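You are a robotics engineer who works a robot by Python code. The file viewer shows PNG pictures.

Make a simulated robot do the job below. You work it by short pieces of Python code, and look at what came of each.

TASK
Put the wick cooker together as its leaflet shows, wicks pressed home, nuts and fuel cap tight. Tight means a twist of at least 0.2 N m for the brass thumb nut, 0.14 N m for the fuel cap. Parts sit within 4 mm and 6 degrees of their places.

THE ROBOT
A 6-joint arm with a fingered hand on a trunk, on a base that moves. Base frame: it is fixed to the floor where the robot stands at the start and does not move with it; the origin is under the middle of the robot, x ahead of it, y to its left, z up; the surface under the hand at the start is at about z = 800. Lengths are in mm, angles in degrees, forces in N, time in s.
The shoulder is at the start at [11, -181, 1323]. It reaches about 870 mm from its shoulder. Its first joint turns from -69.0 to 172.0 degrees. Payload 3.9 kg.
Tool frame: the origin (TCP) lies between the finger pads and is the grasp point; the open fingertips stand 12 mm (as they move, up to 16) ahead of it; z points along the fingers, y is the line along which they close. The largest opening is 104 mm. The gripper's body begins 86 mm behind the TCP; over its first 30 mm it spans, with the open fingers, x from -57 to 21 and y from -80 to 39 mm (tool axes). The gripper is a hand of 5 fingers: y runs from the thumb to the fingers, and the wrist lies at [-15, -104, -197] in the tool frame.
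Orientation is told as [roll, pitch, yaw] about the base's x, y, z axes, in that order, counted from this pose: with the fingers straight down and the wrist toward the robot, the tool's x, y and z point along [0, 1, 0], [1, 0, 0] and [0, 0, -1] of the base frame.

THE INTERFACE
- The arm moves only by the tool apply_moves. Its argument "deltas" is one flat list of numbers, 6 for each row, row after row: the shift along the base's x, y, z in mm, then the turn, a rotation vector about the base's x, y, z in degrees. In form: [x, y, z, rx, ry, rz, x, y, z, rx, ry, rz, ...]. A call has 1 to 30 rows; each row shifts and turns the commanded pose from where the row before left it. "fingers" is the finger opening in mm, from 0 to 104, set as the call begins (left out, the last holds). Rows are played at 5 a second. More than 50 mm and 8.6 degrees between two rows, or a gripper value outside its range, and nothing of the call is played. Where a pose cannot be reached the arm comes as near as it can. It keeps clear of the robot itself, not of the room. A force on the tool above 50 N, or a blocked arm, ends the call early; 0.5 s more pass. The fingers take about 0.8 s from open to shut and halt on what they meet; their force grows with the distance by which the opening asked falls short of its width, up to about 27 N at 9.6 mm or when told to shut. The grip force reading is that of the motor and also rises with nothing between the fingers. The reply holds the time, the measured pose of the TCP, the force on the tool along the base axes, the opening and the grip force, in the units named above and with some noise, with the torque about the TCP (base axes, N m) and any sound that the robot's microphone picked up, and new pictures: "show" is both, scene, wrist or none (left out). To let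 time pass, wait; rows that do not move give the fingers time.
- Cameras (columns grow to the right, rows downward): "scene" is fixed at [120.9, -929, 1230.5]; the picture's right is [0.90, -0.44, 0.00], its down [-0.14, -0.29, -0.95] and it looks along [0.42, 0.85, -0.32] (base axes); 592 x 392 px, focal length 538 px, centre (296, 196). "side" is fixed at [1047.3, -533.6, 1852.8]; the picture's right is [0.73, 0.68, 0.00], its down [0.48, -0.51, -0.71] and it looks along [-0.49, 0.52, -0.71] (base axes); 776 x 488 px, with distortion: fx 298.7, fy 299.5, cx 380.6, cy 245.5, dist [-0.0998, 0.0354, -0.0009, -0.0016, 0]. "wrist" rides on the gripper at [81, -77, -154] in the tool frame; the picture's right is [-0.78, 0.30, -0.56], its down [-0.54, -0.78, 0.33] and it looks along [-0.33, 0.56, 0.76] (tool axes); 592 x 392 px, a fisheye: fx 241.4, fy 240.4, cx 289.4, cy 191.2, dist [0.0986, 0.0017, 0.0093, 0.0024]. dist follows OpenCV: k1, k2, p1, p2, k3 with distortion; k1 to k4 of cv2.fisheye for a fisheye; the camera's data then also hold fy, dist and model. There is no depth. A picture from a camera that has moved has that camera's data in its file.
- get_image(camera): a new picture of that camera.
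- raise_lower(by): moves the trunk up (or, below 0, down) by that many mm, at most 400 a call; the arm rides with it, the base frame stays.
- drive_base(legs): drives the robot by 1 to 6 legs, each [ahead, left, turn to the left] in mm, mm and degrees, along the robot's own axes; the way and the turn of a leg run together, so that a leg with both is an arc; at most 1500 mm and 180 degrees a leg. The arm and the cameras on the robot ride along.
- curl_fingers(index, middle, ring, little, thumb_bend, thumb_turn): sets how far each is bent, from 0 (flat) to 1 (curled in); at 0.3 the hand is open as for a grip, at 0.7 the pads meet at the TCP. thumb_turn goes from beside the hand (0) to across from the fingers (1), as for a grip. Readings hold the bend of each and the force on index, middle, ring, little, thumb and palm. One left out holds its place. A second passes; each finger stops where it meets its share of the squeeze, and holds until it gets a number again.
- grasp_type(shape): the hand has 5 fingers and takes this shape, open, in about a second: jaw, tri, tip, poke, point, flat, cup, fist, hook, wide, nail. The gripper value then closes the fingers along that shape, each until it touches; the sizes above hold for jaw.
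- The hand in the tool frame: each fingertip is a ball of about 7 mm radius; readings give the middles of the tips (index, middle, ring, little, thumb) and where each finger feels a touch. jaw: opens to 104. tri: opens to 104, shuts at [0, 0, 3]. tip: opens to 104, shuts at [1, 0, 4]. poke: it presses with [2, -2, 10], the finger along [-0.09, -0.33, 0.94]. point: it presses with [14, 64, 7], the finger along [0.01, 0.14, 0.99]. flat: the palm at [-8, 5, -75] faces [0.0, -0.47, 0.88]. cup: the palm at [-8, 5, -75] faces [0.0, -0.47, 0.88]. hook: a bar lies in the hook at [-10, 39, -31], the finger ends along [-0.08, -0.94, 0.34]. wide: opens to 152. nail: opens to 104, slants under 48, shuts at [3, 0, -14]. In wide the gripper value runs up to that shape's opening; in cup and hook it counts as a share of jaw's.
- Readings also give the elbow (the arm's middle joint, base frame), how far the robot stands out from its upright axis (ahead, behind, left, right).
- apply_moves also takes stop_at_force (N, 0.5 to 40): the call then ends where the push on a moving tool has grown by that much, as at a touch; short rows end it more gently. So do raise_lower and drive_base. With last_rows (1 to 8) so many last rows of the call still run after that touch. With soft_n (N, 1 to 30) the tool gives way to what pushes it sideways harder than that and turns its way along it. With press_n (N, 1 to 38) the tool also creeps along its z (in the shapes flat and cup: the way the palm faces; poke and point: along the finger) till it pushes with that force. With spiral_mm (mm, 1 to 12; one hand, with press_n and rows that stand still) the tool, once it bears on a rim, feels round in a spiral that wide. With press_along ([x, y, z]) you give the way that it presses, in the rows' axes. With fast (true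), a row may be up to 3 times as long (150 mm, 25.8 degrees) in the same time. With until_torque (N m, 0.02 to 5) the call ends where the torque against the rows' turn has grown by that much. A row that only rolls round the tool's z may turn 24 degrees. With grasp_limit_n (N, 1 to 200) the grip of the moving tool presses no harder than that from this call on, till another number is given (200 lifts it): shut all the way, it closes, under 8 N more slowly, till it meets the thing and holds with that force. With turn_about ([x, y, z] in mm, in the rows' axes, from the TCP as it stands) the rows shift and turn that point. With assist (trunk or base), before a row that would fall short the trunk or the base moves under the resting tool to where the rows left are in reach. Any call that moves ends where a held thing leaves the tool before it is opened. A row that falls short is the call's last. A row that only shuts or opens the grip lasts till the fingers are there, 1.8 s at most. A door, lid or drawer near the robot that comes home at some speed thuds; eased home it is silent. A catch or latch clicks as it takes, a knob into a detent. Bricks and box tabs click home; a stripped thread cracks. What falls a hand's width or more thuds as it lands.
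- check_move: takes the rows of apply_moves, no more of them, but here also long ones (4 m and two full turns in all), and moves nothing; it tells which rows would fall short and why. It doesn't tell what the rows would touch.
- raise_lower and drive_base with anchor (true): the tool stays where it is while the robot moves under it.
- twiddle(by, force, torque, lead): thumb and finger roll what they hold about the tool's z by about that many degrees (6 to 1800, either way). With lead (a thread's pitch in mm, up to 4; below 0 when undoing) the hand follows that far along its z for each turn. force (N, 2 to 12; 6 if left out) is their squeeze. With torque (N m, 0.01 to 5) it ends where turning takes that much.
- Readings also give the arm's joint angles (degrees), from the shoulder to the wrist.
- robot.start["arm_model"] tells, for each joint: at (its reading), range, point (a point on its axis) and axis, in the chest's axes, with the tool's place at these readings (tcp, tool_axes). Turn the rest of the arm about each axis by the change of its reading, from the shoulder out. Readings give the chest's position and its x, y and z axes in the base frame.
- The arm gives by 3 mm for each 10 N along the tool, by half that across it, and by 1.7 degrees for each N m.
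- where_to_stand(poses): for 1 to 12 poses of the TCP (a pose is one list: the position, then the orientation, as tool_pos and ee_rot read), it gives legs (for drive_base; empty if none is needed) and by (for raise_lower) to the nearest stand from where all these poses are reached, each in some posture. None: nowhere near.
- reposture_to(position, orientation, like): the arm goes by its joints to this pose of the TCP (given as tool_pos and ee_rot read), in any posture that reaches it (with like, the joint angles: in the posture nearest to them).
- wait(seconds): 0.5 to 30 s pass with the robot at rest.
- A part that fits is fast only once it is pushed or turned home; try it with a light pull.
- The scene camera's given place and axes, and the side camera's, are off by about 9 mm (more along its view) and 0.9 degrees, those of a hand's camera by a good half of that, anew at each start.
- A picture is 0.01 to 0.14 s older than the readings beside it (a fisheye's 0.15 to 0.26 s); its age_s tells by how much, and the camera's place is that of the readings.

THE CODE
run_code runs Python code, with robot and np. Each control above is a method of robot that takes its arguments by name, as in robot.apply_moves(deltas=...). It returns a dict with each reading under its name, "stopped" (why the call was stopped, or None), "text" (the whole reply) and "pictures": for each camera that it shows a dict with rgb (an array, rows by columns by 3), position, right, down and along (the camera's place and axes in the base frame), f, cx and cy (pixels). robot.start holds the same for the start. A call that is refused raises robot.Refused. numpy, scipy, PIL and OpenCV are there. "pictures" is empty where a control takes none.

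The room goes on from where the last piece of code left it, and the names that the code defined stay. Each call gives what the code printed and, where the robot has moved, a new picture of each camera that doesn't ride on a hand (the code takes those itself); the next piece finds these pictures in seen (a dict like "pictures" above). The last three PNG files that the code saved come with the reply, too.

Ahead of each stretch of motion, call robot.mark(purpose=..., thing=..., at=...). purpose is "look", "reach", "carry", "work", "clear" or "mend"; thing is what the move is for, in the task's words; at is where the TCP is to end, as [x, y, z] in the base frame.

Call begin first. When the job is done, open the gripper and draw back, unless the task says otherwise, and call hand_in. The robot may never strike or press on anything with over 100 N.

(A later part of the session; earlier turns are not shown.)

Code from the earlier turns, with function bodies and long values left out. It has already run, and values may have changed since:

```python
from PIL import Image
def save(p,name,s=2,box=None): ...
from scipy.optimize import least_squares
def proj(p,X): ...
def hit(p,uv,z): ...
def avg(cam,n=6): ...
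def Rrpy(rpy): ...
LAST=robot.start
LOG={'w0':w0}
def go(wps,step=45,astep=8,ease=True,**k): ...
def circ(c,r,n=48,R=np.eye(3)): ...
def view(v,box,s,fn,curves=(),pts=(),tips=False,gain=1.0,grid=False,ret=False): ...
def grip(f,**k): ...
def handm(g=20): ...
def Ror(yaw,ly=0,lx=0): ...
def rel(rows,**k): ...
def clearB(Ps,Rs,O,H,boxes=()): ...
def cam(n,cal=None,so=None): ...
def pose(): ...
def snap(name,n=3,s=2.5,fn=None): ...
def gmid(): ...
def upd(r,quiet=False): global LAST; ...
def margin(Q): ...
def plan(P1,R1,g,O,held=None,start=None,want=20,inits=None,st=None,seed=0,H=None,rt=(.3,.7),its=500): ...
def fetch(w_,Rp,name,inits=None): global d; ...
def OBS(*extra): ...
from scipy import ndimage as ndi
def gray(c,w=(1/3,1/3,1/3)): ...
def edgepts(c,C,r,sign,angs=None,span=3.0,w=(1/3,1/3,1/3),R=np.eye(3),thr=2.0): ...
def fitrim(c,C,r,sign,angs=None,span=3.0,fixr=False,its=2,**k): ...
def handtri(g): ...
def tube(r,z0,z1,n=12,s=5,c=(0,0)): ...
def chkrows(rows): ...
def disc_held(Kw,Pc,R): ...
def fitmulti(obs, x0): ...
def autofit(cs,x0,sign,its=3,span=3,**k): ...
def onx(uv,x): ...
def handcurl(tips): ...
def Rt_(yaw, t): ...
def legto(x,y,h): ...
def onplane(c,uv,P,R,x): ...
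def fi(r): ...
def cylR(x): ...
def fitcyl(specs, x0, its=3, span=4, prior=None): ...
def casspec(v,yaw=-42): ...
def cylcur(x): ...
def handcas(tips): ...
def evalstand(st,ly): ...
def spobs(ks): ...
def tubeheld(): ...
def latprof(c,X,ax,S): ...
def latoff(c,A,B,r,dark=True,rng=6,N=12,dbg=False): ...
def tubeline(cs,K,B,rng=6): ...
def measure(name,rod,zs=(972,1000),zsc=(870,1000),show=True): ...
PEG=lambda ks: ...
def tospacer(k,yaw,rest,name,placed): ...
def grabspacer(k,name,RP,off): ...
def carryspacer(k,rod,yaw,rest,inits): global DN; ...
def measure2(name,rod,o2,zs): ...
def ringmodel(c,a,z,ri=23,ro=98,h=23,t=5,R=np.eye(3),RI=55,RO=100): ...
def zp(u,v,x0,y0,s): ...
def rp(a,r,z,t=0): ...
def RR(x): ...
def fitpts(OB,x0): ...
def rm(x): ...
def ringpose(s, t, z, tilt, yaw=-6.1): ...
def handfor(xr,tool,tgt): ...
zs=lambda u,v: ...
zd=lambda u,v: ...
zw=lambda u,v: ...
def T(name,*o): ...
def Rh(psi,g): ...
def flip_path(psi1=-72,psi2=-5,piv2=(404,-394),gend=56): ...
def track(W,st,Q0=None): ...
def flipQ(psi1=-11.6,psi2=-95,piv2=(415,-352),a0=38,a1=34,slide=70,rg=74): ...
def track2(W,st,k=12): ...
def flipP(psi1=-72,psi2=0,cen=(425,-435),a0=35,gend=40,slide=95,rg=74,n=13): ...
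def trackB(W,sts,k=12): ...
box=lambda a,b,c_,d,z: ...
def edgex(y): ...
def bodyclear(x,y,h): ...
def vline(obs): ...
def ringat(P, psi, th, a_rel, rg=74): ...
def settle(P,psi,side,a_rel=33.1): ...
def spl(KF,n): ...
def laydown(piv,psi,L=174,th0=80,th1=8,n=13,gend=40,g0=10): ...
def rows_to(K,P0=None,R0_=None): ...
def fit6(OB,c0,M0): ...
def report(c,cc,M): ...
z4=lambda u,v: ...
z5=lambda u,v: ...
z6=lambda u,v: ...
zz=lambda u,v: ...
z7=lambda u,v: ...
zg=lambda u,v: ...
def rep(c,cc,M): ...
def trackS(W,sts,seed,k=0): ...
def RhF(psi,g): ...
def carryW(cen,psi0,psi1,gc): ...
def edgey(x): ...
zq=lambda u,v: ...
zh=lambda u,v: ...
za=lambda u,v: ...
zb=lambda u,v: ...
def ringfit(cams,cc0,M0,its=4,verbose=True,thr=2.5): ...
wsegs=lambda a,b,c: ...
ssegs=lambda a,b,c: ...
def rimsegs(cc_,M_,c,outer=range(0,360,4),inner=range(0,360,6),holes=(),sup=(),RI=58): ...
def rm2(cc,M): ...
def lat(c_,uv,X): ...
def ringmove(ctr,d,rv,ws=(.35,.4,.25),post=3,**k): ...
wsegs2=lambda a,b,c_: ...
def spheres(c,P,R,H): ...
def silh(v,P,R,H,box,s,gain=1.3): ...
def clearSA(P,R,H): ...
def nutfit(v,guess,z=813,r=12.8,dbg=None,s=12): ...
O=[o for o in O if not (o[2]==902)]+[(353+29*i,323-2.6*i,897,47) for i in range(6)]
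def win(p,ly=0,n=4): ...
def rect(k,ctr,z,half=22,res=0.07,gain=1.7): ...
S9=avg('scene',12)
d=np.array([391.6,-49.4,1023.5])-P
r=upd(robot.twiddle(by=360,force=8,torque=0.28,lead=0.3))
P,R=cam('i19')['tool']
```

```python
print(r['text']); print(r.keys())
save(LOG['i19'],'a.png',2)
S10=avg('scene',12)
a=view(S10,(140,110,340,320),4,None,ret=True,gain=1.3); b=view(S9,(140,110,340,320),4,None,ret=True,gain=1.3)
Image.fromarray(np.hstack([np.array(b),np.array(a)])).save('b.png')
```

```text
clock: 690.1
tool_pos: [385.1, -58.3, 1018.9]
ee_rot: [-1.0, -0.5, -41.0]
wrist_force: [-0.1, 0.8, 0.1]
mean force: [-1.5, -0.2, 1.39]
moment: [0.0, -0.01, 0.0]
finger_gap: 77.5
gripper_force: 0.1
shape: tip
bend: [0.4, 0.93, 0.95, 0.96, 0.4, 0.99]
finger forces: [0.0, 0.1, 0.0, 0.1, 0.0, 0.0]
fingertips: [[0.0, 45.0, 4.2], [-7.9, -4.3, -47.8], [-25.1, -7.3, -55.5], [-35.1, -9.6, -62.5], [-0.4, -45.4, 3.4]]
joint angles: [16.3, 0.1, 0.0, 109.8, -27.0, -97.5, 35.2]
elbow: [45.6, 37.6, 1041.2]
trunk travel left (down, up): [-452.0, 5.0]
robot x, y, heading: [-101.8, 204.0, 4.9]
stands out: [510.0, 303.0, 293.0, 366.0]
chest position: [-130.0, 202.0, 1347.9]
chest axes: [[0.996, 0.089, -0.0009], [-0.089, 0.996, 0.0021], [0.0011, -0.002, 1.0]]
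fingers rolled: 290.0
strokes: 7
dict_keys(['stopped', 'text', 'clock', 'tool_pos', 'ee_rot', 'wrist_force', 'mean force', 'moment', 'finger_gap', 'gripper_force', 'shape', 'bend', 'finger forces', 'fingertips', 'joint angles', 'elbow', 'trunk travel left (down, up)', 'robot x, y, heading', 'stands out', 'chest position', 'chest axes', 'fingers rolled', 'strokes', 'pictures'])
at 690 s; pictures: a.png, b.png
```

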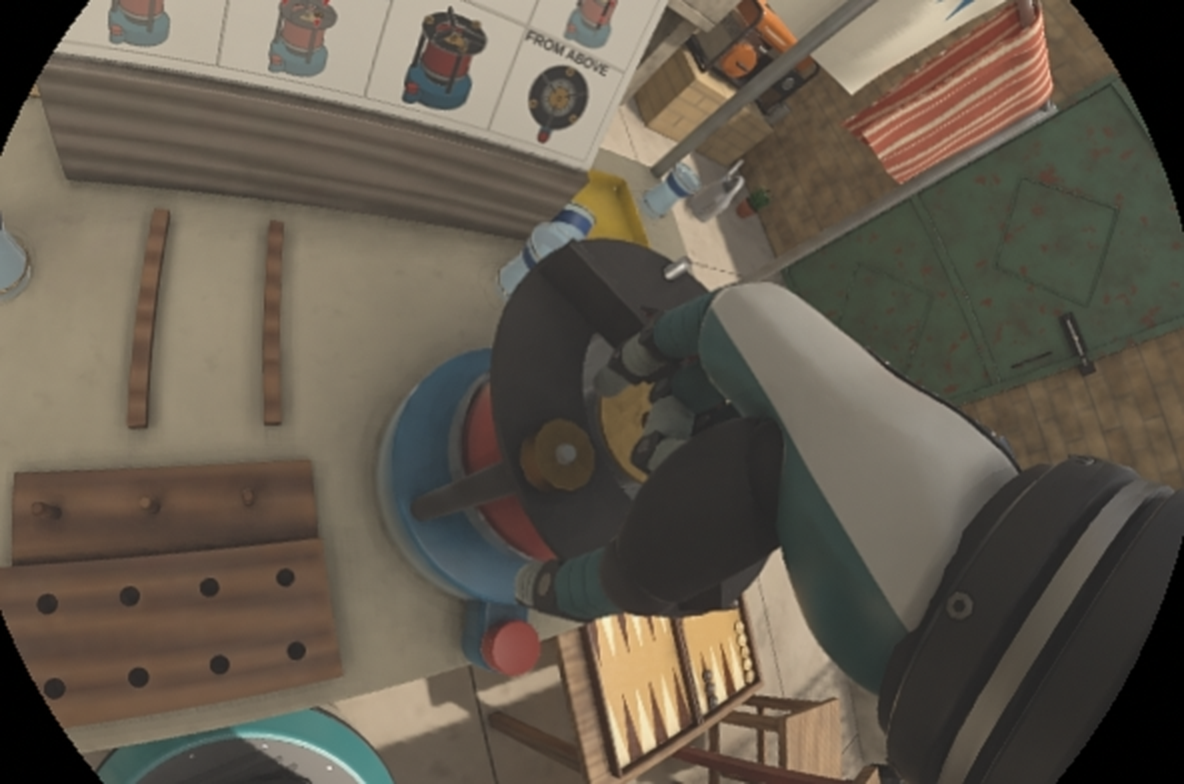

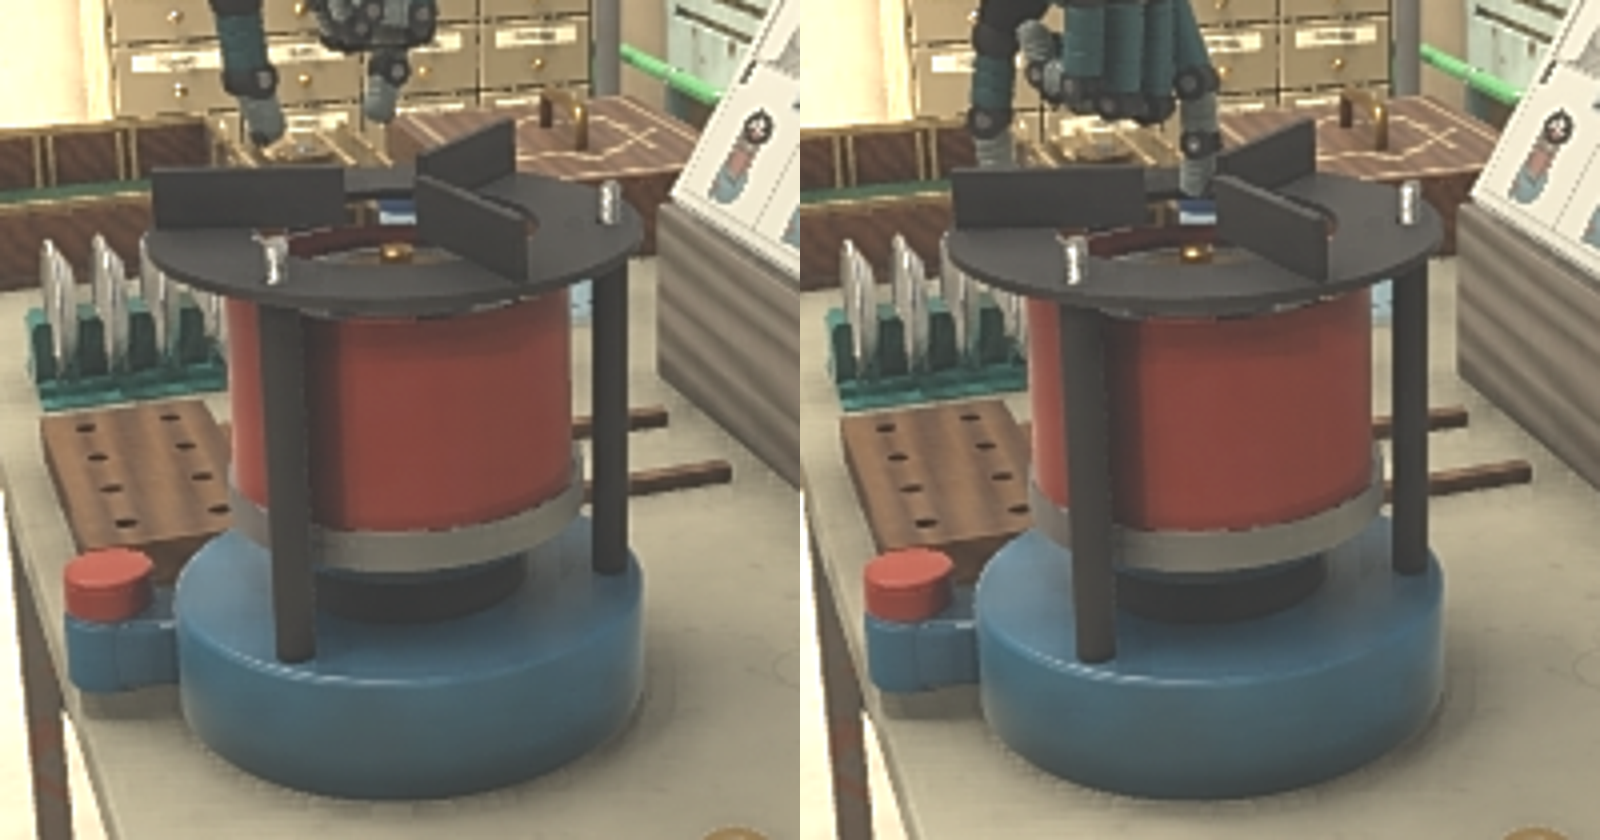

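```python
g=[robot.get_image(camera='scene') for i in range(6)]
print(g[0].keys()); print([x.get('moment') for x in g],[x.get('clock') for x in g])
def nutang(k,ctr,z=1024.5,dbg=False,R12=13.1):
    c=cam(k); img=c['rgb'].astype(float); ch=img[...,0]-img[...,2]; lum=img.mean(2)
    th=np.radians(np.arange(0,360,2)); rr=np.arange(10.5,16,0.1)
    X=np.stack([ctr[0]+np.outer(np.cos(th),rr),ctr[1]+np.outer(np.sin(th),rr),np.full((len(th),len(rr)),z)],-1).reshape(-1,3); uv=proj(c,X)
    v=ndi.map_coordinates(ch,[uv[:,1],uv[:,0]],order=3).reshape(len(th),-1)
    gr=-np.gradient(ndi.gaussian_filter1d(v,3,axis=1),axis=1); j=gr.argmax(1); s=gr.max(1)
    azc=np.arctan2(*(c['position'][:2]-ctr)[::-1]); far=np.cos(th-azc)<0.15
    ok=far&(s>0.5*np.median(s[far]))&(j>2)&(j<len(rr)-3); E=np.c_[np.cos(th),np.sin(th)]*rr[j][:,None]; E=E[ok]
    best=[]
    for a0 in np.arange(0,30,1.):
        def f(x):
            q=E-x[:2]; a=(np.degrees(np.arctan2(q[:,1],q[:,0]))-a0)%30-15; return np.linalg.norm(q,axis=1)*np.cos(np.radians(a))-x[2]
        s_=least_squares(f,[0,0,12.9],loss='cauchy',f_scale=0.15); best.append((s_.cost,a0,s_.x))
    b=min(best,key=lambda t:t[0]); print(k,'vertex az',b[1],'ctr',(b[2][:2]+ctr).round(1),'apothem %.2f'%b[2][2],'n',len(E),'cost %.2f worst %.2f'%(b[0],max(t[0] for t in best))); return b[1]
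for k in ('i12','i13','i14'): nutang(k,np.array([393,-63]))
for k in ('i17','i18','i19'): nutang(k,np.array([391,-49.4]))
Image.fromarray(np.hstack([rect(k,(393,-63),1024.5,res=0.085,gain=2) for k in('i12','i13','i14')])).save('a.png')
```

```text
dict_keys(['stopped', 'text', 'taken', 'pictures'])
[None, None, None, None, None, None] [None, None, None, None, None, None]
i12 vertex az 9.0 ctr [392.6 -63.3] apothem 12.91 n 98 cost 0.93 worst 1.54
i13 vertex az 14.0 ctr [393.2 -62.7] apothem 13.24 n 97 cost 2.08 worst 2.47
i14 vertex az 9.0 ctr [391.5 -62.7] apothem 12.74 n 80 cost 1.26 worst 1.65
i17 vertex az 25.0 ctr [390.8 -49.7] apothem 13.13 n 98 cost 0.85 worst 1.22
i18 vertex az 22.0 ctr [390.5 -48.4] apothem 13.09 n 98 cost 0.93 worst 1.44
i19 vertex az 27.0 ctr [391.1 -47.5] apothem 13.16 n 98 cost 0.84 worst 1.39
at 690 s; pictures: a.png
```

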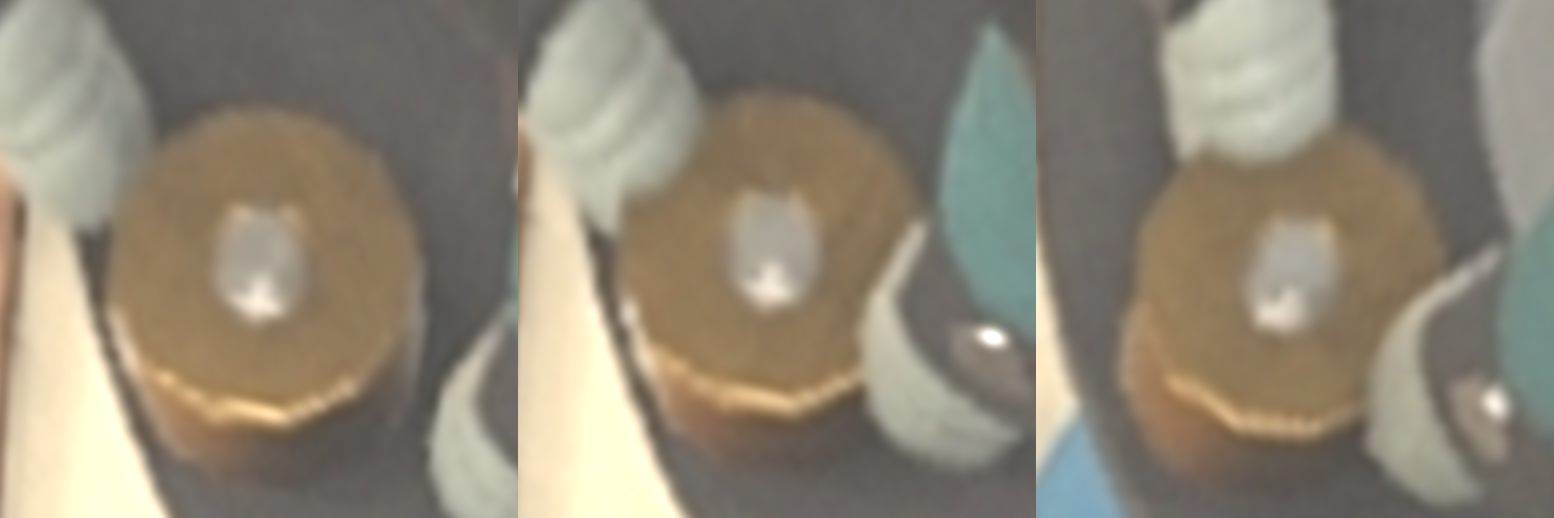

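```python
robot.mark(purpose='mend',thing='brass thumb nut',at=[391.3,-48.6,1023])
P=0.5*(pose()[0]+cam('i19')['tool'][0]); R=pose()[1]
r=go([(P+[0,0,8],R),(np.array([391.3,-48.4,1028]),Ror(-15)),(np.array([391.3,-48.4,1027]),Ror(5))],step=6,astep=7,ease=False); fi(r)
r=rel([[0,0,-2],[0,0,-1.7],[0,0,0],[0,0,0]],fingers=33); fi(r)
snap('i20'); P,R=cam('i20')['tool']; print(P); nutang('i20',np.array([391,-48.6]))
view('i20',(235,190,335,280),10,'a.png',gain=1.5,curves=[circ([391,-48.6,1024.5],13)],tips=True)
```

```text
t 692.4 P [388.9, -46.6, 1026.8] rpy [0.2, -0.2, 4.9] F [-0.1, 0.1, -0.2] M [-0.06, -0.02, -0.03] gap 77.5 gf 0.0 heard None stop 
  tips [[0.0, 45.0, 4.2], [-7.9, -4.3, -47.8], [-25.1, -7.3, -55.5], [-35.1, -9.6, -62.5], [-0.4, -45.4, 3.4]] 
  f [0.0, 0.0, 0.1, 0.0, 0.1, 0.1] touch None bend [0.4, 0.93, 0.95, 0.96, 0.4, 0.99] meanF None
t 693.7 P [390.9, -48.6, 1024.1] rpy [0.2, -0.1, 4.9] F [0.2, 0.6, 0.2] M [-0.02, 0.0, -0.01] gap 31.8 gf 0.0 heard None stop 
  tips [[1.3, 20.7, 3.9], [-8.9, -3.8, -46.9], [-25.1, -7.3, -55.5], [-36.7, -8.8, -61.6], [-0.1, -21.7, 1.9]] 
  f [0.1, 0.0, 0.0, 0.0, 0.0, 0.0] touch None bend [0.59, 0.93, 0.95, 0.97, 0.58, 1.0] meanF [0.18, -0.04, -0.22]
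[ 391.   -48.6 1023.3]
i20 vertex az 25.0 ctr [390.8 -49.5] apothem 13.02 n 99 cost 1.32 worst 1.80
at 694 s; pictures: scene, side, a.png
```

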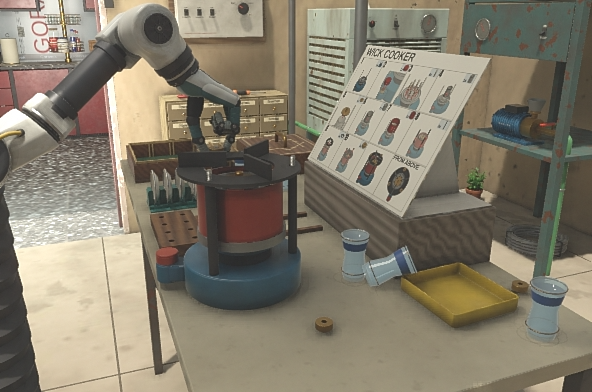

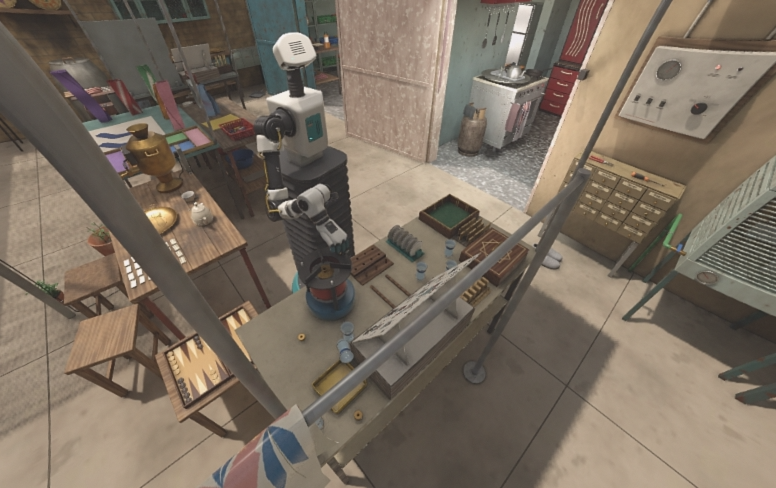

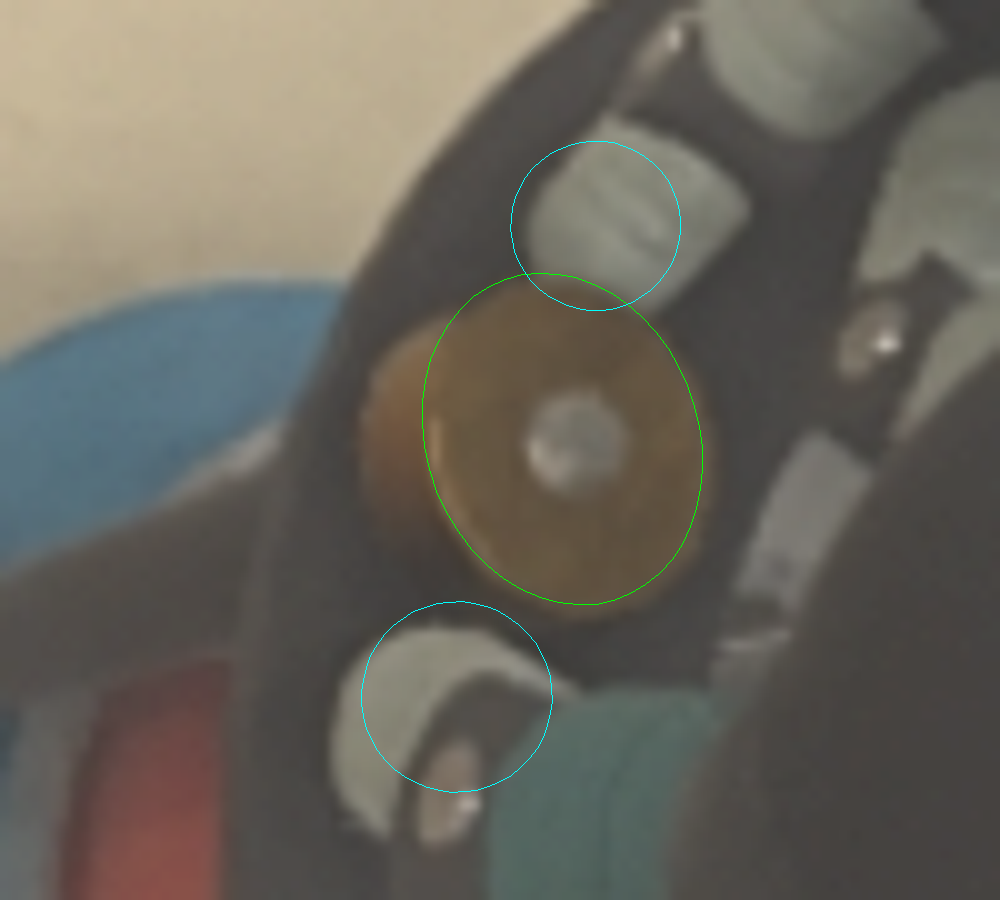

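```python
def rd(n=2):
    global LAST
    Ms=[];Fs=[]
    for i in range(n):
        q=robot.wait(seconds=0.5); Ms.append(q['moment']); Fs.append(q['mean force']); LAST=q
    R=Rrpy(q['ee_rot']); F=np.mean(Fs,0)
    print(' yaw',q['ee_rot'][2],'P',q['tool_pos'],'Mz',[m[2] for m in Ms],'Ftool',(R.T@F).round(1),'ff',q['finger forces'][0],q['finger forces'][4],'tips',q['fingertips'][0],q['fingertips'][4],'touch',(q.get('touch') or [None]*5)[0],(q.get('touch') or [None]*5)[4],q.get('heard') or '')
    return np.mean(Ms,0)[2],F
r=rel([[0,0,-0.7],[0,0,0],[0,0,0]],fingers=14); m,F=rd(1)
snap('j0')
for i in range(3):
    if np.hypot(*F[:2])>4.5 or m>0.26: break
    sh=np.clip(F[:2]*0.3,-1,1)
    q=robot.apply_moves(deltas=[float(sh[0]),float(sh[1]),0,0,0,-4]); LAST=q; print('step',q['moment'],q['stopped'],q.get('heard'))
    m,F=rd(1); snap('j%d'%(i+1))
    if q['stopped']: break
ks=['j%d'%j for j in range(4) if 'j%d'%j in LOG]
Image.fromarray(np.hstack([rect(k,(391,-49.4),1024.5,res=0.11,gain=2) for k in ks])).save('a.png')
```

```text
t 695.4 P [390.9, -48.5, 1023.8] rpy [0.1, -0.4, 4.8] F [0.0, -6.6, -1.0] M [-0.03, -0.07, -0.06] gap 17.7 gf 14.8 heard None stop 
 yaw 5.1 P [392.4, -47.7, 1023.5] Mz [0.1] Ftool [-1.1  0.6 -0.4] ff 13.1 12.1 tips [-0.6, 15.2, 4.8] [-1.0, -16.8, 2.5] touch [0.1, 12.4, 4.1] [-0.8, -13.3, 2.7] 
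step [0.05, -0.02, 0.23] None None
 yaw 1.6 P [392.3, -48.1, 1023.7] Mz [0.15] Ftool [2.3 0.9 0.4] ff 14.8 13.2 tips [-0.6, 15.2, 4.8] [-1.3, -17.9, 3.3] touch [-0.4, 12.7, 4.2] [-0.9, -12.8, 2.5] 
step [0.0, -0.02, 0.2] None None
 yaw -2.3 P [392.4, -48.0, 1023.5] Mz [0.22] Ftool [ 0.2  1.6 -0.9] ff 15.2 13.1 tips [-0.6, 15.2, 4.8] [-1.4, -18.0, 2.9] touch [-0.8, 13.7, 3.8] [0.4, -13.7, 2.6] 
step [-0.01, -0.02, 0.24] None None
 yaw -6.6 P [392.6, -48.0, 1023.7] Mz [0.21] Ftool [-0.6  0.4  0.1] ff 14.2 14.6 tips [-0.6, 15.2, 4.8] [-1.4, -18.0, 2.9] touch [-0.4, 11.9, 3.9] [0.4, -13.7, 3.5]
at 699 s; pictures: scene, side, a.png
```

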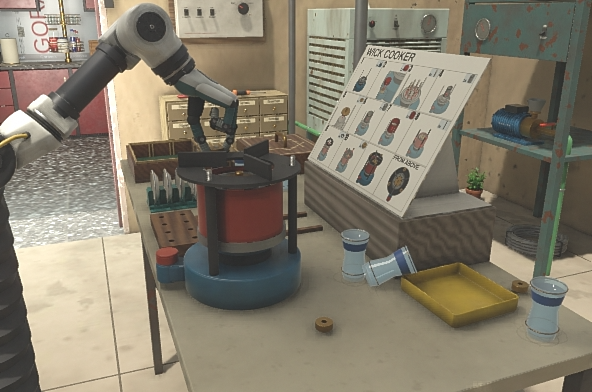

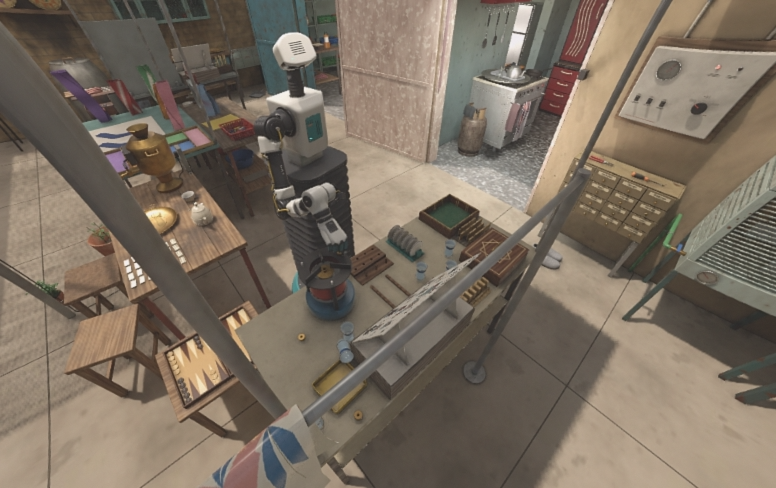

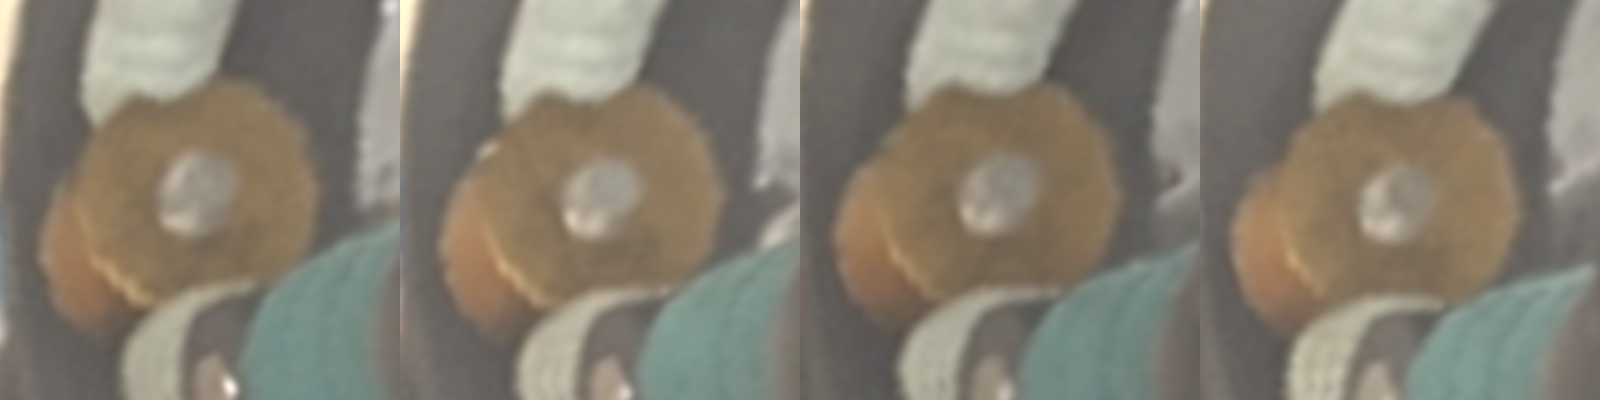

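```python
ims=[]
for k in ks:
    a=rect(k,(391,-49.4),1024.5,half=17,res=0.05,gain=1).astype(float); ch=a[...,0]-a[...,2]; 
    ims.append(np.clip((a-40)*3,0,255).astype(np.uint8))
Image.fromarray(np.vstack([np.hstack(ims[:2]),np.hstack(ims[2:])])).save('a.png')
for k in ks: nutang(k,np.array([391,-49.4]))
```

```text
j0 vertex az 2.0 ctr [391.5 -49.1] apothem 12.97 n 98 cost 1.84 worst 2.02
j1 vertex az 28.0 ctr [391.2 -49.4] apothem 13.06 n 96 cost 1.89 worst 2.08
j2 vertex az 1.0 ctr [391.8 -49.2] apothem 13.01 n 97 cost 1.75 worst 2.13
j3 vertex az 29.0 ctr [390.6 -48.9] apothem 13.13 n 90 cost 1.46 worst 1.81
at 699 s; pictures: a.png
```

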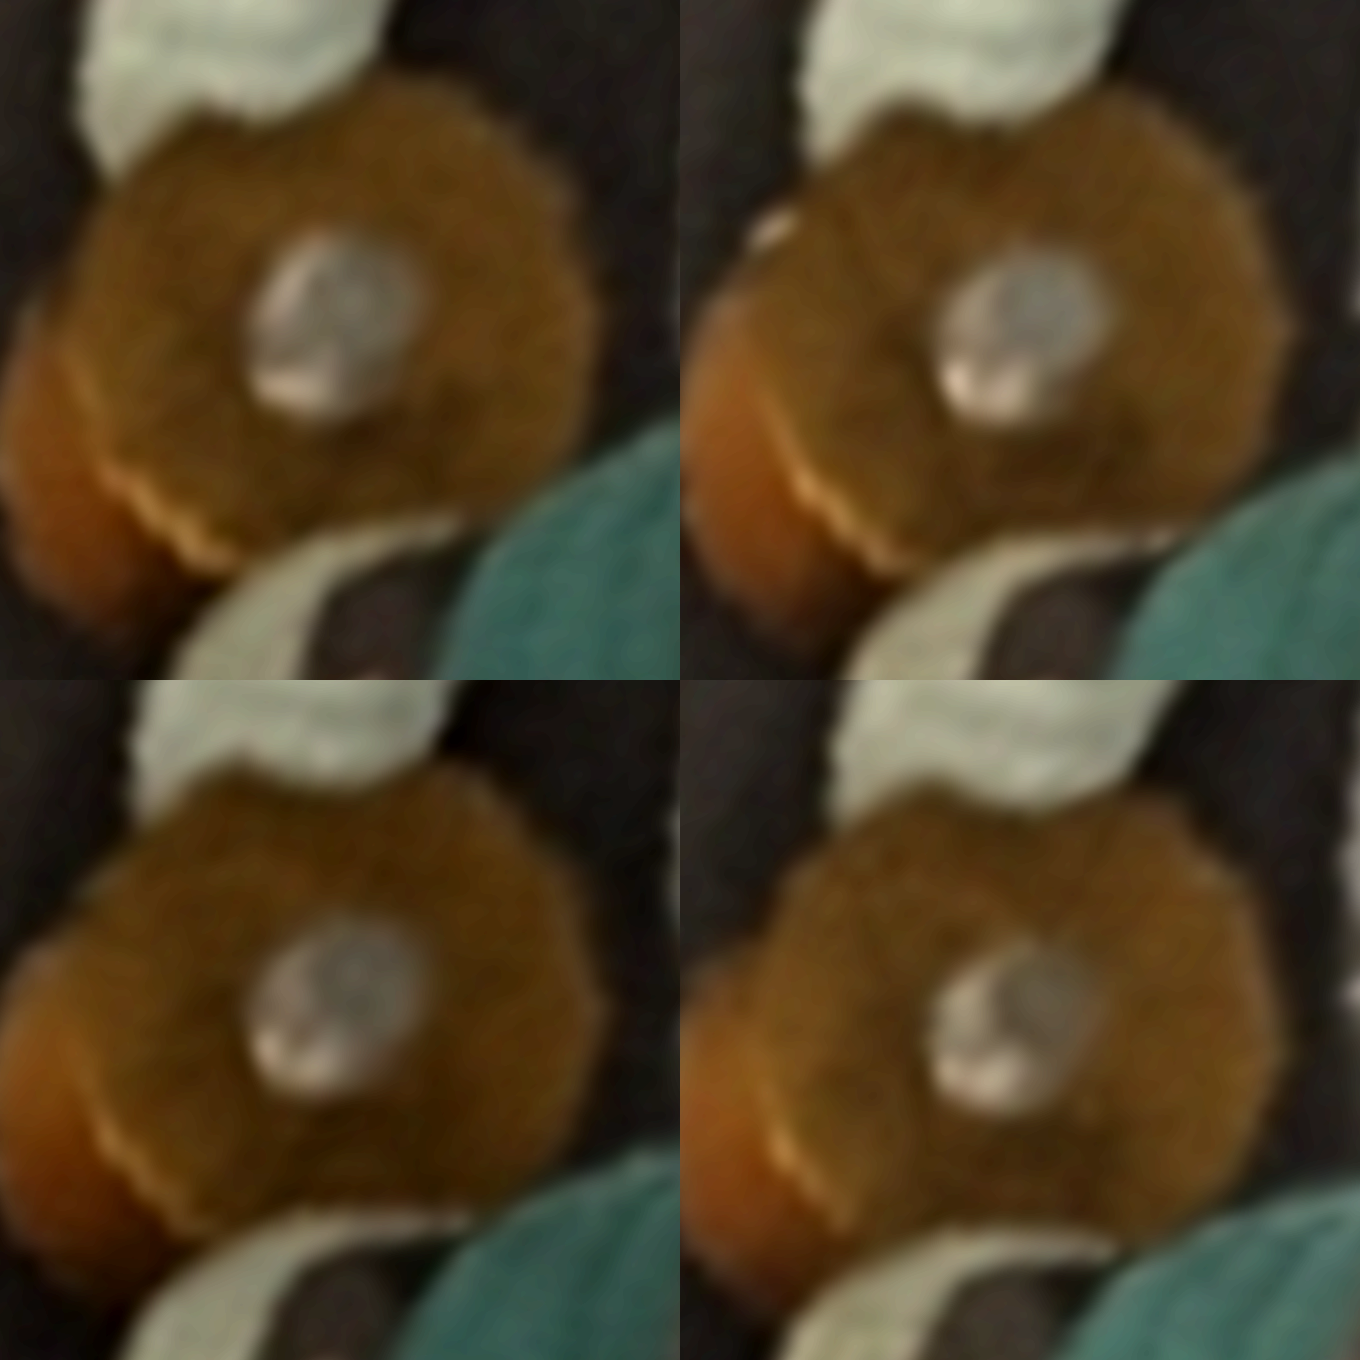

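```python
for i in range(3,7):
    if np.hypot(*F[:2])>4.5 or m>0.27: break
    sh=np.clip(F[:2]*0.25,-1,1)
    q=robot.apply_moves(deltas=[float(sh[0]),float(sh[1]),0,0,0,-4]); LAST=q; print('step',q['moment'],q['stopped'],q.get('heard'))
    m,F=rd(1); m=(m+q['moment'][2])/2; snap('j%d'%(i+1))
    if q['stopped']: break
ks=['j%d'%j for j in range(4,8) if 'j%d'%j in LOG]
ims=[np.clip((rect(k,(391,-49.4),1024.5,half=17,res=0.05,gain=1).astype(float)-40)*3,0,255).astype(np.uint8) for k in ks]
while len(ims)<4: ims.append(ims[0]*0)
Image.fromarray(np.vstack([np.hstack(ims[:2]),np.hstack(ims[2:])])).save('a.png')
for k in ks: nutang(k,np.array([391,-49.4]))
```

```text
step [-0.02, -0.03, 0.26] None None
 yaw -10.7 P [392.3, -47.9, 1023.7] Mz [0.2] Ftool [-0.7  1.4 -0.5] ff 14.8 14.2 tips [0.0, 17.6, 3.5] [-1.4, -18.0, 2.9] touch [-0.2, 12.5, 4.2] [-0.4, -13.2, 3.4] 
step [0.0, -0.02, 0.27] None None
 yaw -14.6 P [392.6, -48.2, 1023.6] Mz [0.26] Ftool [ 0.8  0.5 -0.7] ff 14.1 13.7 tips [0.0, 17.6, 3.5] [-1.4, -18.0, 2.9] touch [-0.9, 12.5, 3.9] [-0.2, -13.2, 3.1] 
step [0.0, 0.01, 0.27] None None
 yaw -18.4 P [392.9, -48.0, 1023.8] Mz [0.27] Ftool [-0.8 -0.5 -0. ] ff 13.7 14.3 tips [0.0, 17.6, 3.5] [-1.4, -18.0, 2.9] touch [-0.6, 12.5, 3.8] [0.3, -12.6, 3.8] 
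step [-0.03, -0.03, 0.12] None None
 yaw -22.9 P [394.9, -45.3, 1022.6] Mz [0.07] Ftool [ 3.4  0.5 -0.5] ff 10.2 8.9 tips [0.5, 16.2, 3.5] [6.4, -14.3, 3.2] touch [-0.8, 11.3, 3.6] [3.5, -11.4, 2.8] 
j4 vertex az 4.0 ctr [391.4 -50.1] apothem 12.96 n 96 cost 1.59 worst 1.72
j5 vertex az 17.0 ctr [391.4 -48.8] apothem 13.19 n 98 cost 1.64 worst 2.04
j6 vertex az 16.0 ctr [390.4 -48.9] apothem 13.03 n 94 cost 1.49 worst 1.84
j7 vertex az 19.0 ctr [391.8 -49.1] apothem 12.83 n 81 cost 1.68 worst 1.85
at 704 s; pictures: scene, side, a.png
```

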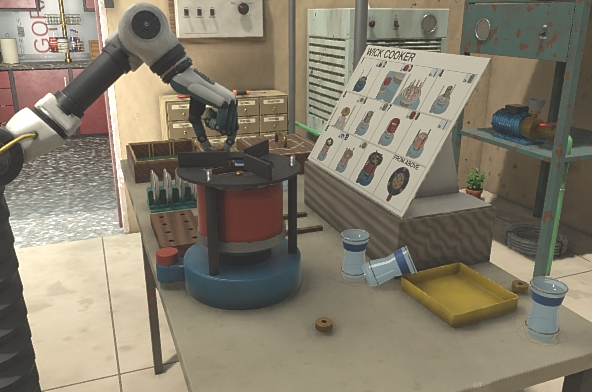

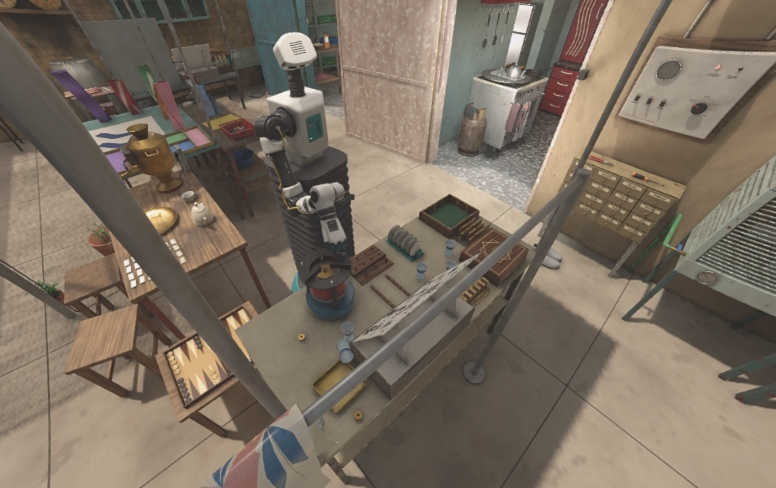

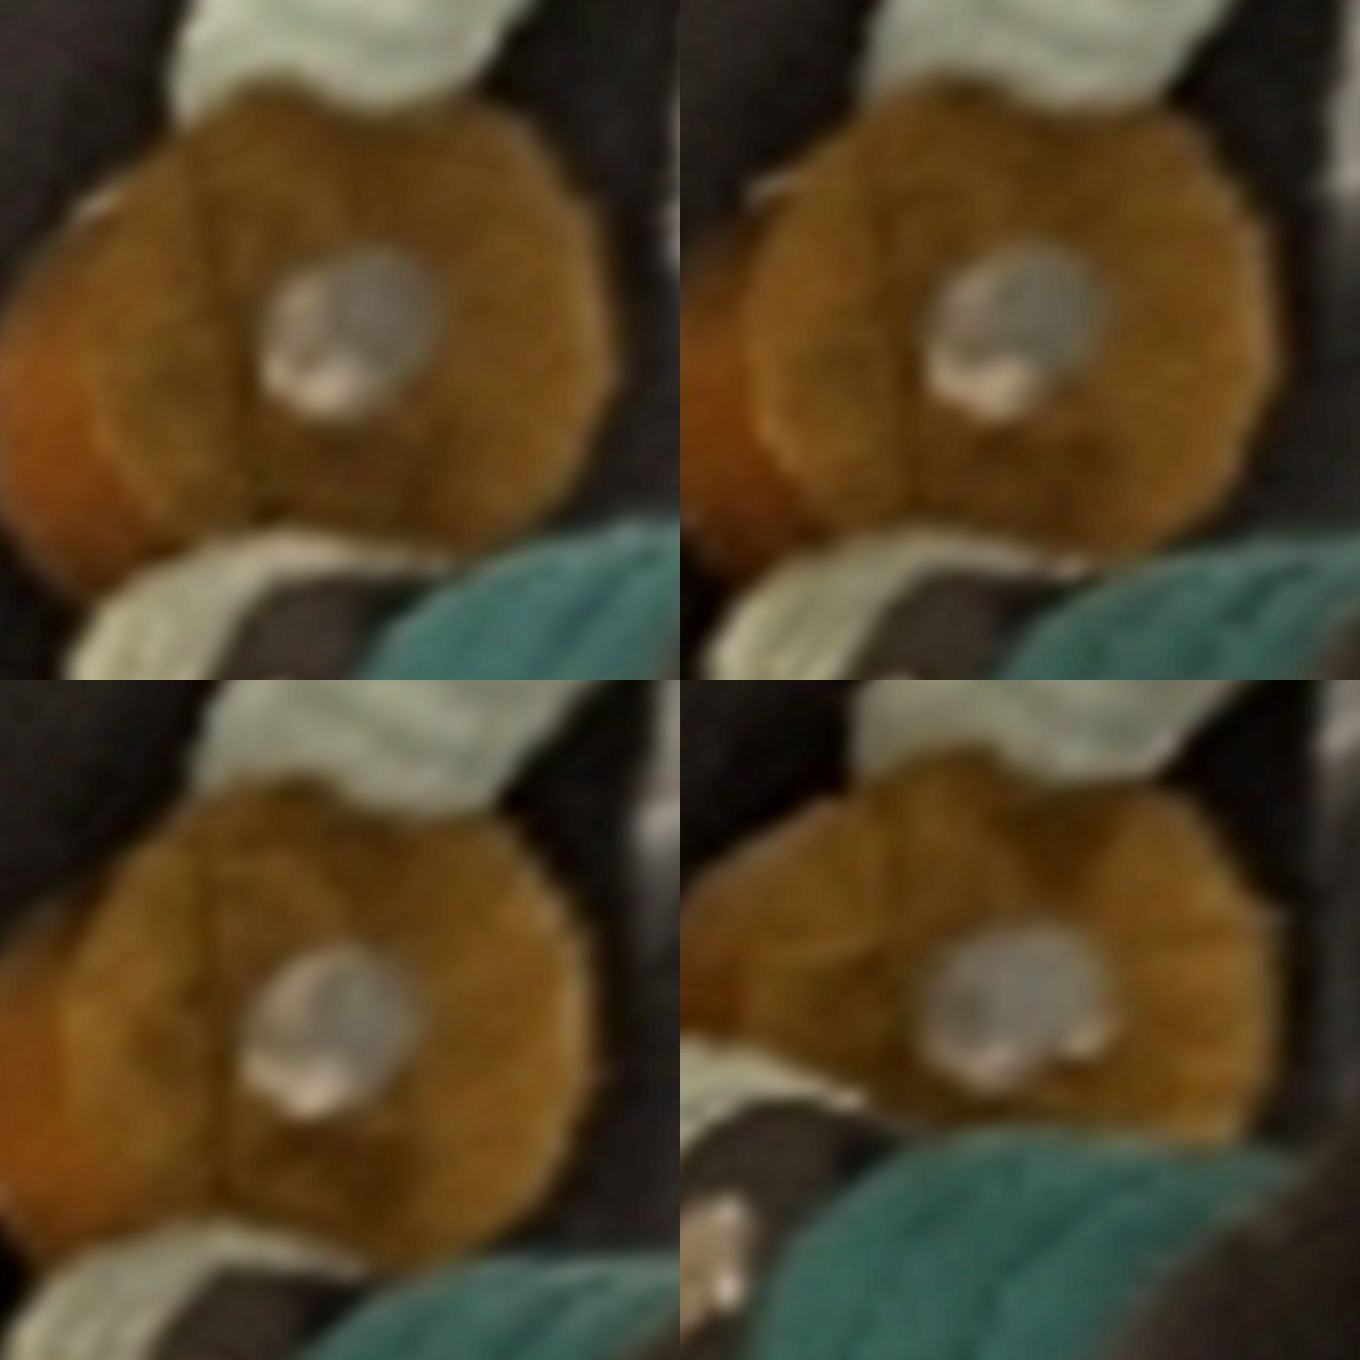

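```python
robot.mark(purpose='clear',thing='brass thumb nut',at=[393,-48,1060])
r=grip(40); fi(r)
snap('j8',n=6); nutang('j8',np.array([391,-49.4]))
Image.fromarray(np.clip((rect('j8',(391,-49.4),1024.5,half=17,res=0.05,gain=1).astype(float)-40)*3,0,255).astype(np.uint8)).save('a.png')
save(LOG['j8'],'b.png',2)
```

```text
t 705.9 P [394.0, -46.2, 1024.7] rpy [0.4, -0.1, -22.9] F [0.7, -0.1, 0.6] M [0.05, -0.01, 0.02] gap 40.7 gf 0.0 heard None stop 
  tips [[0.5, 27.7, 4.3], [-9.1, -3.6, -47.6], [-24.7, -7.5, -56.2], [-37.3, -7.7, -63.1], [-1.1, -28.1, 2.9]] 
  f [0.0, 0.0, 0.0, 0.1, 0.0, 0.1] touch None bend [0.54, 0.93, 0.95, 0.97, 0.54, 1.0] meanF [0.28, 0.97, 0.0]
j8 vertex az 20.0 ctr [391.8 -48.6] apothem 13.05 n 99 cost 0.90 worst 1.48
at 706 s; pictures: scene, side, a.png, b.png
```

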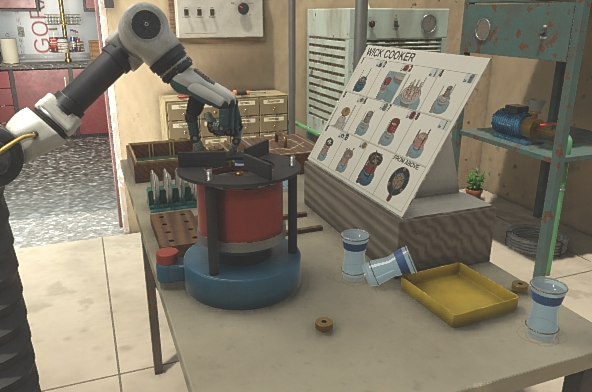

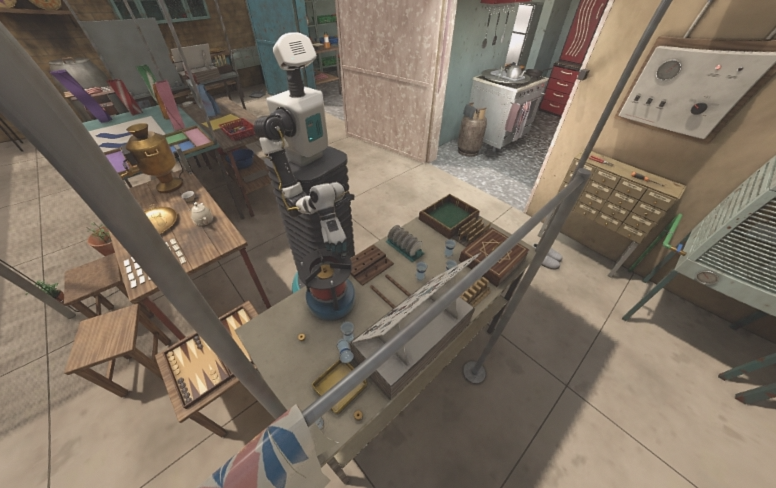

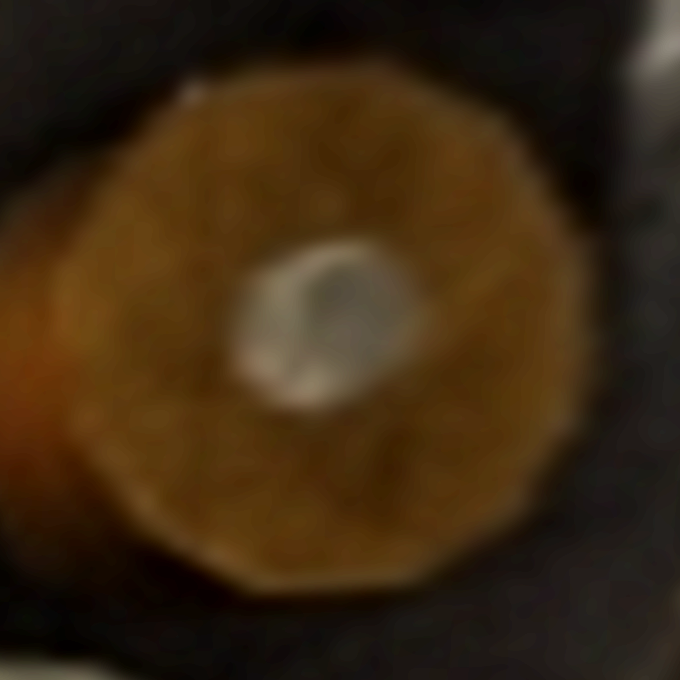

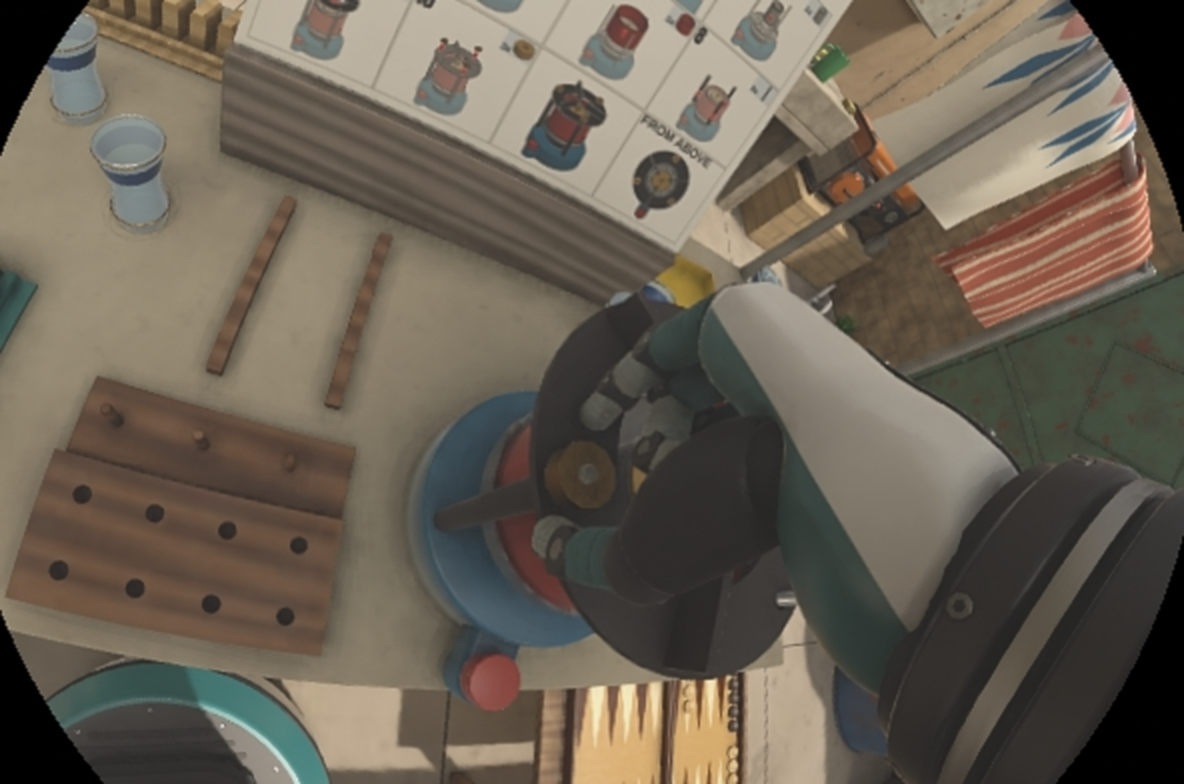

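```python
CK=np.array([400.9,-134.8]); rA=np.array([333,-186.,1026.6]); rB=np.array([479.5,-168.5,1026.6]); rC=np.array([391,-49.4,1026.6])
O=[o for o in O if not (abs(o[0]-427)<2 and abs(o[1]+140.5)<2) and o[:2] not in((299,-129),(325,-132))]+[(CK[0],CK[1],1034,101),(283,-88,882,24)]
n1=hit(cam(S10),zp(505,397,303,308,24)+0*np.array([0,0]),816); print(n1, proj(cam(S10),[455,-325.5,813]))
c0=cam('i0'); print(hit(c0,zp(561,360,0,0,2),816))
for yw in range(-15,76,15): print(yw, clearB(np.array([[453,-327,814.],[453,-327,870.],[453,-327,920.]]),np.array([Ror(yw)]*3),O,handm(38)).round())
sts=[(x,y,h,t) for x in (-180,-140,-100,-60,-20) for y in range(0,201,40) for h in (-15,-5,5,15) for t in (-40,25) if bodyclear(x,y,h)>40]
yaws=list(range(-75,76,15))
def win(p,ly=0,n=4,k=5):
    o=trackB([(np.array(p,float),Ror(y,ly)) for y in yaws],sts,k); m=o[:,:,7]
    return np.array([m[i:i+n].min(0) for i in range(len(yaws)-n+1)]),o
wA,oA=win([333,-186,1030],n=5); w1,o1=win([453,-327,814],n=1); wB,oB=win([479.5,-168.5,1030],n=5)
sc_=np.minimum(wA.max(0),w1[6:9].max(0))
for i in np.argsort(-sc_)[:7]: print(sts[i],sc_[i].round(),'\n A',oA[:,i,7].round().astype(int),'\n B',oB[:,i,7].round().astype(int),'\n n1',o1[:,i,7].round().astype(int))
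print(yaws)
```

```text
[ 448.  -337.6  816. ] [[323.5 320.7]]
[ 453.6 -323.4  816. ]
-15 [-27. -24.  26.]
0 [-7. -7. 28.]
15 [20. 20. 41.]
30 [49. 49. 63.]
45 [65. 65. 65.]
60 [59. 59. 59.]
75 [53. 53. 53.]
(-140, 80, 5, 25) 22.0 
 A [ 5  6  8 12 18 22 22 25 29 25 16] 
 B [14 13 14 16 19 23 27 29 25 20 15] 
 n1 [-99  27  28  29  32  36  30 -99 -99 -99 -99]
(-180, 0, 15, 25) 22.0 
 A [ 1  7  8 11 16 20 22 23 26 29 23] 
 B [16 17 17 19 21 25 29 32 29 24 19] 
 n1 [  2  28  28  29  32  35  39  34 -99 -99 -99]
(-180, 40, 15, 25) 18.0 
 A [ 0  5 10 14 18 22 22 22 18 19 22] 
 B [17 21 22 24 27 31 34 33 30 25 19] 
 n1 [-99  26  32  33  36  39  38 -99 -99 -99 -99]
(-60, 160, -5, 25) 17.0 
 A [ 5  7 11 16 17 17 19 22 22 25 13] 
 B [ 9  9 11 14 18 23 26 24 20 14  7] 
 n1 [ 25  25  27  29  32  36  23 -99 -99 -99 -99]
(-140, 40, 5, 25) 16.0 
 A [-1 -2 -1  3  8 16 21 23 24 20 13] 
 B [10  9  9 10 13 17 21 26 25 20 15] 
 n1 [ 14  23  23  25  27  31  35  24 -99 -99 -99]
(-180, 0, 15, -40) 15.0 
 A [-99 -99   2   4   5   8  15  19  22  24  19] 
 B [10 14 18 21 22 23 24 23 21 17 12] 
 n1 [ 29  28  29  32  34  38  40  38  38 -99 -99]
(-140, 120, 5, -40) 15.0 
 A [-99   0   3   5  11  18  20  15  15  19  14] 
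 B [13 17 20 22 23 24 24 22 19 14  9] 
 n1 [ 31  32  33  35  38  42  40 -99 -99 -99 -99]
[-75, -60, -45, -30, -15, 0, 15, 30, 45, 60, 75]
at 706 s; pictures: none, as the robot has not moved
```

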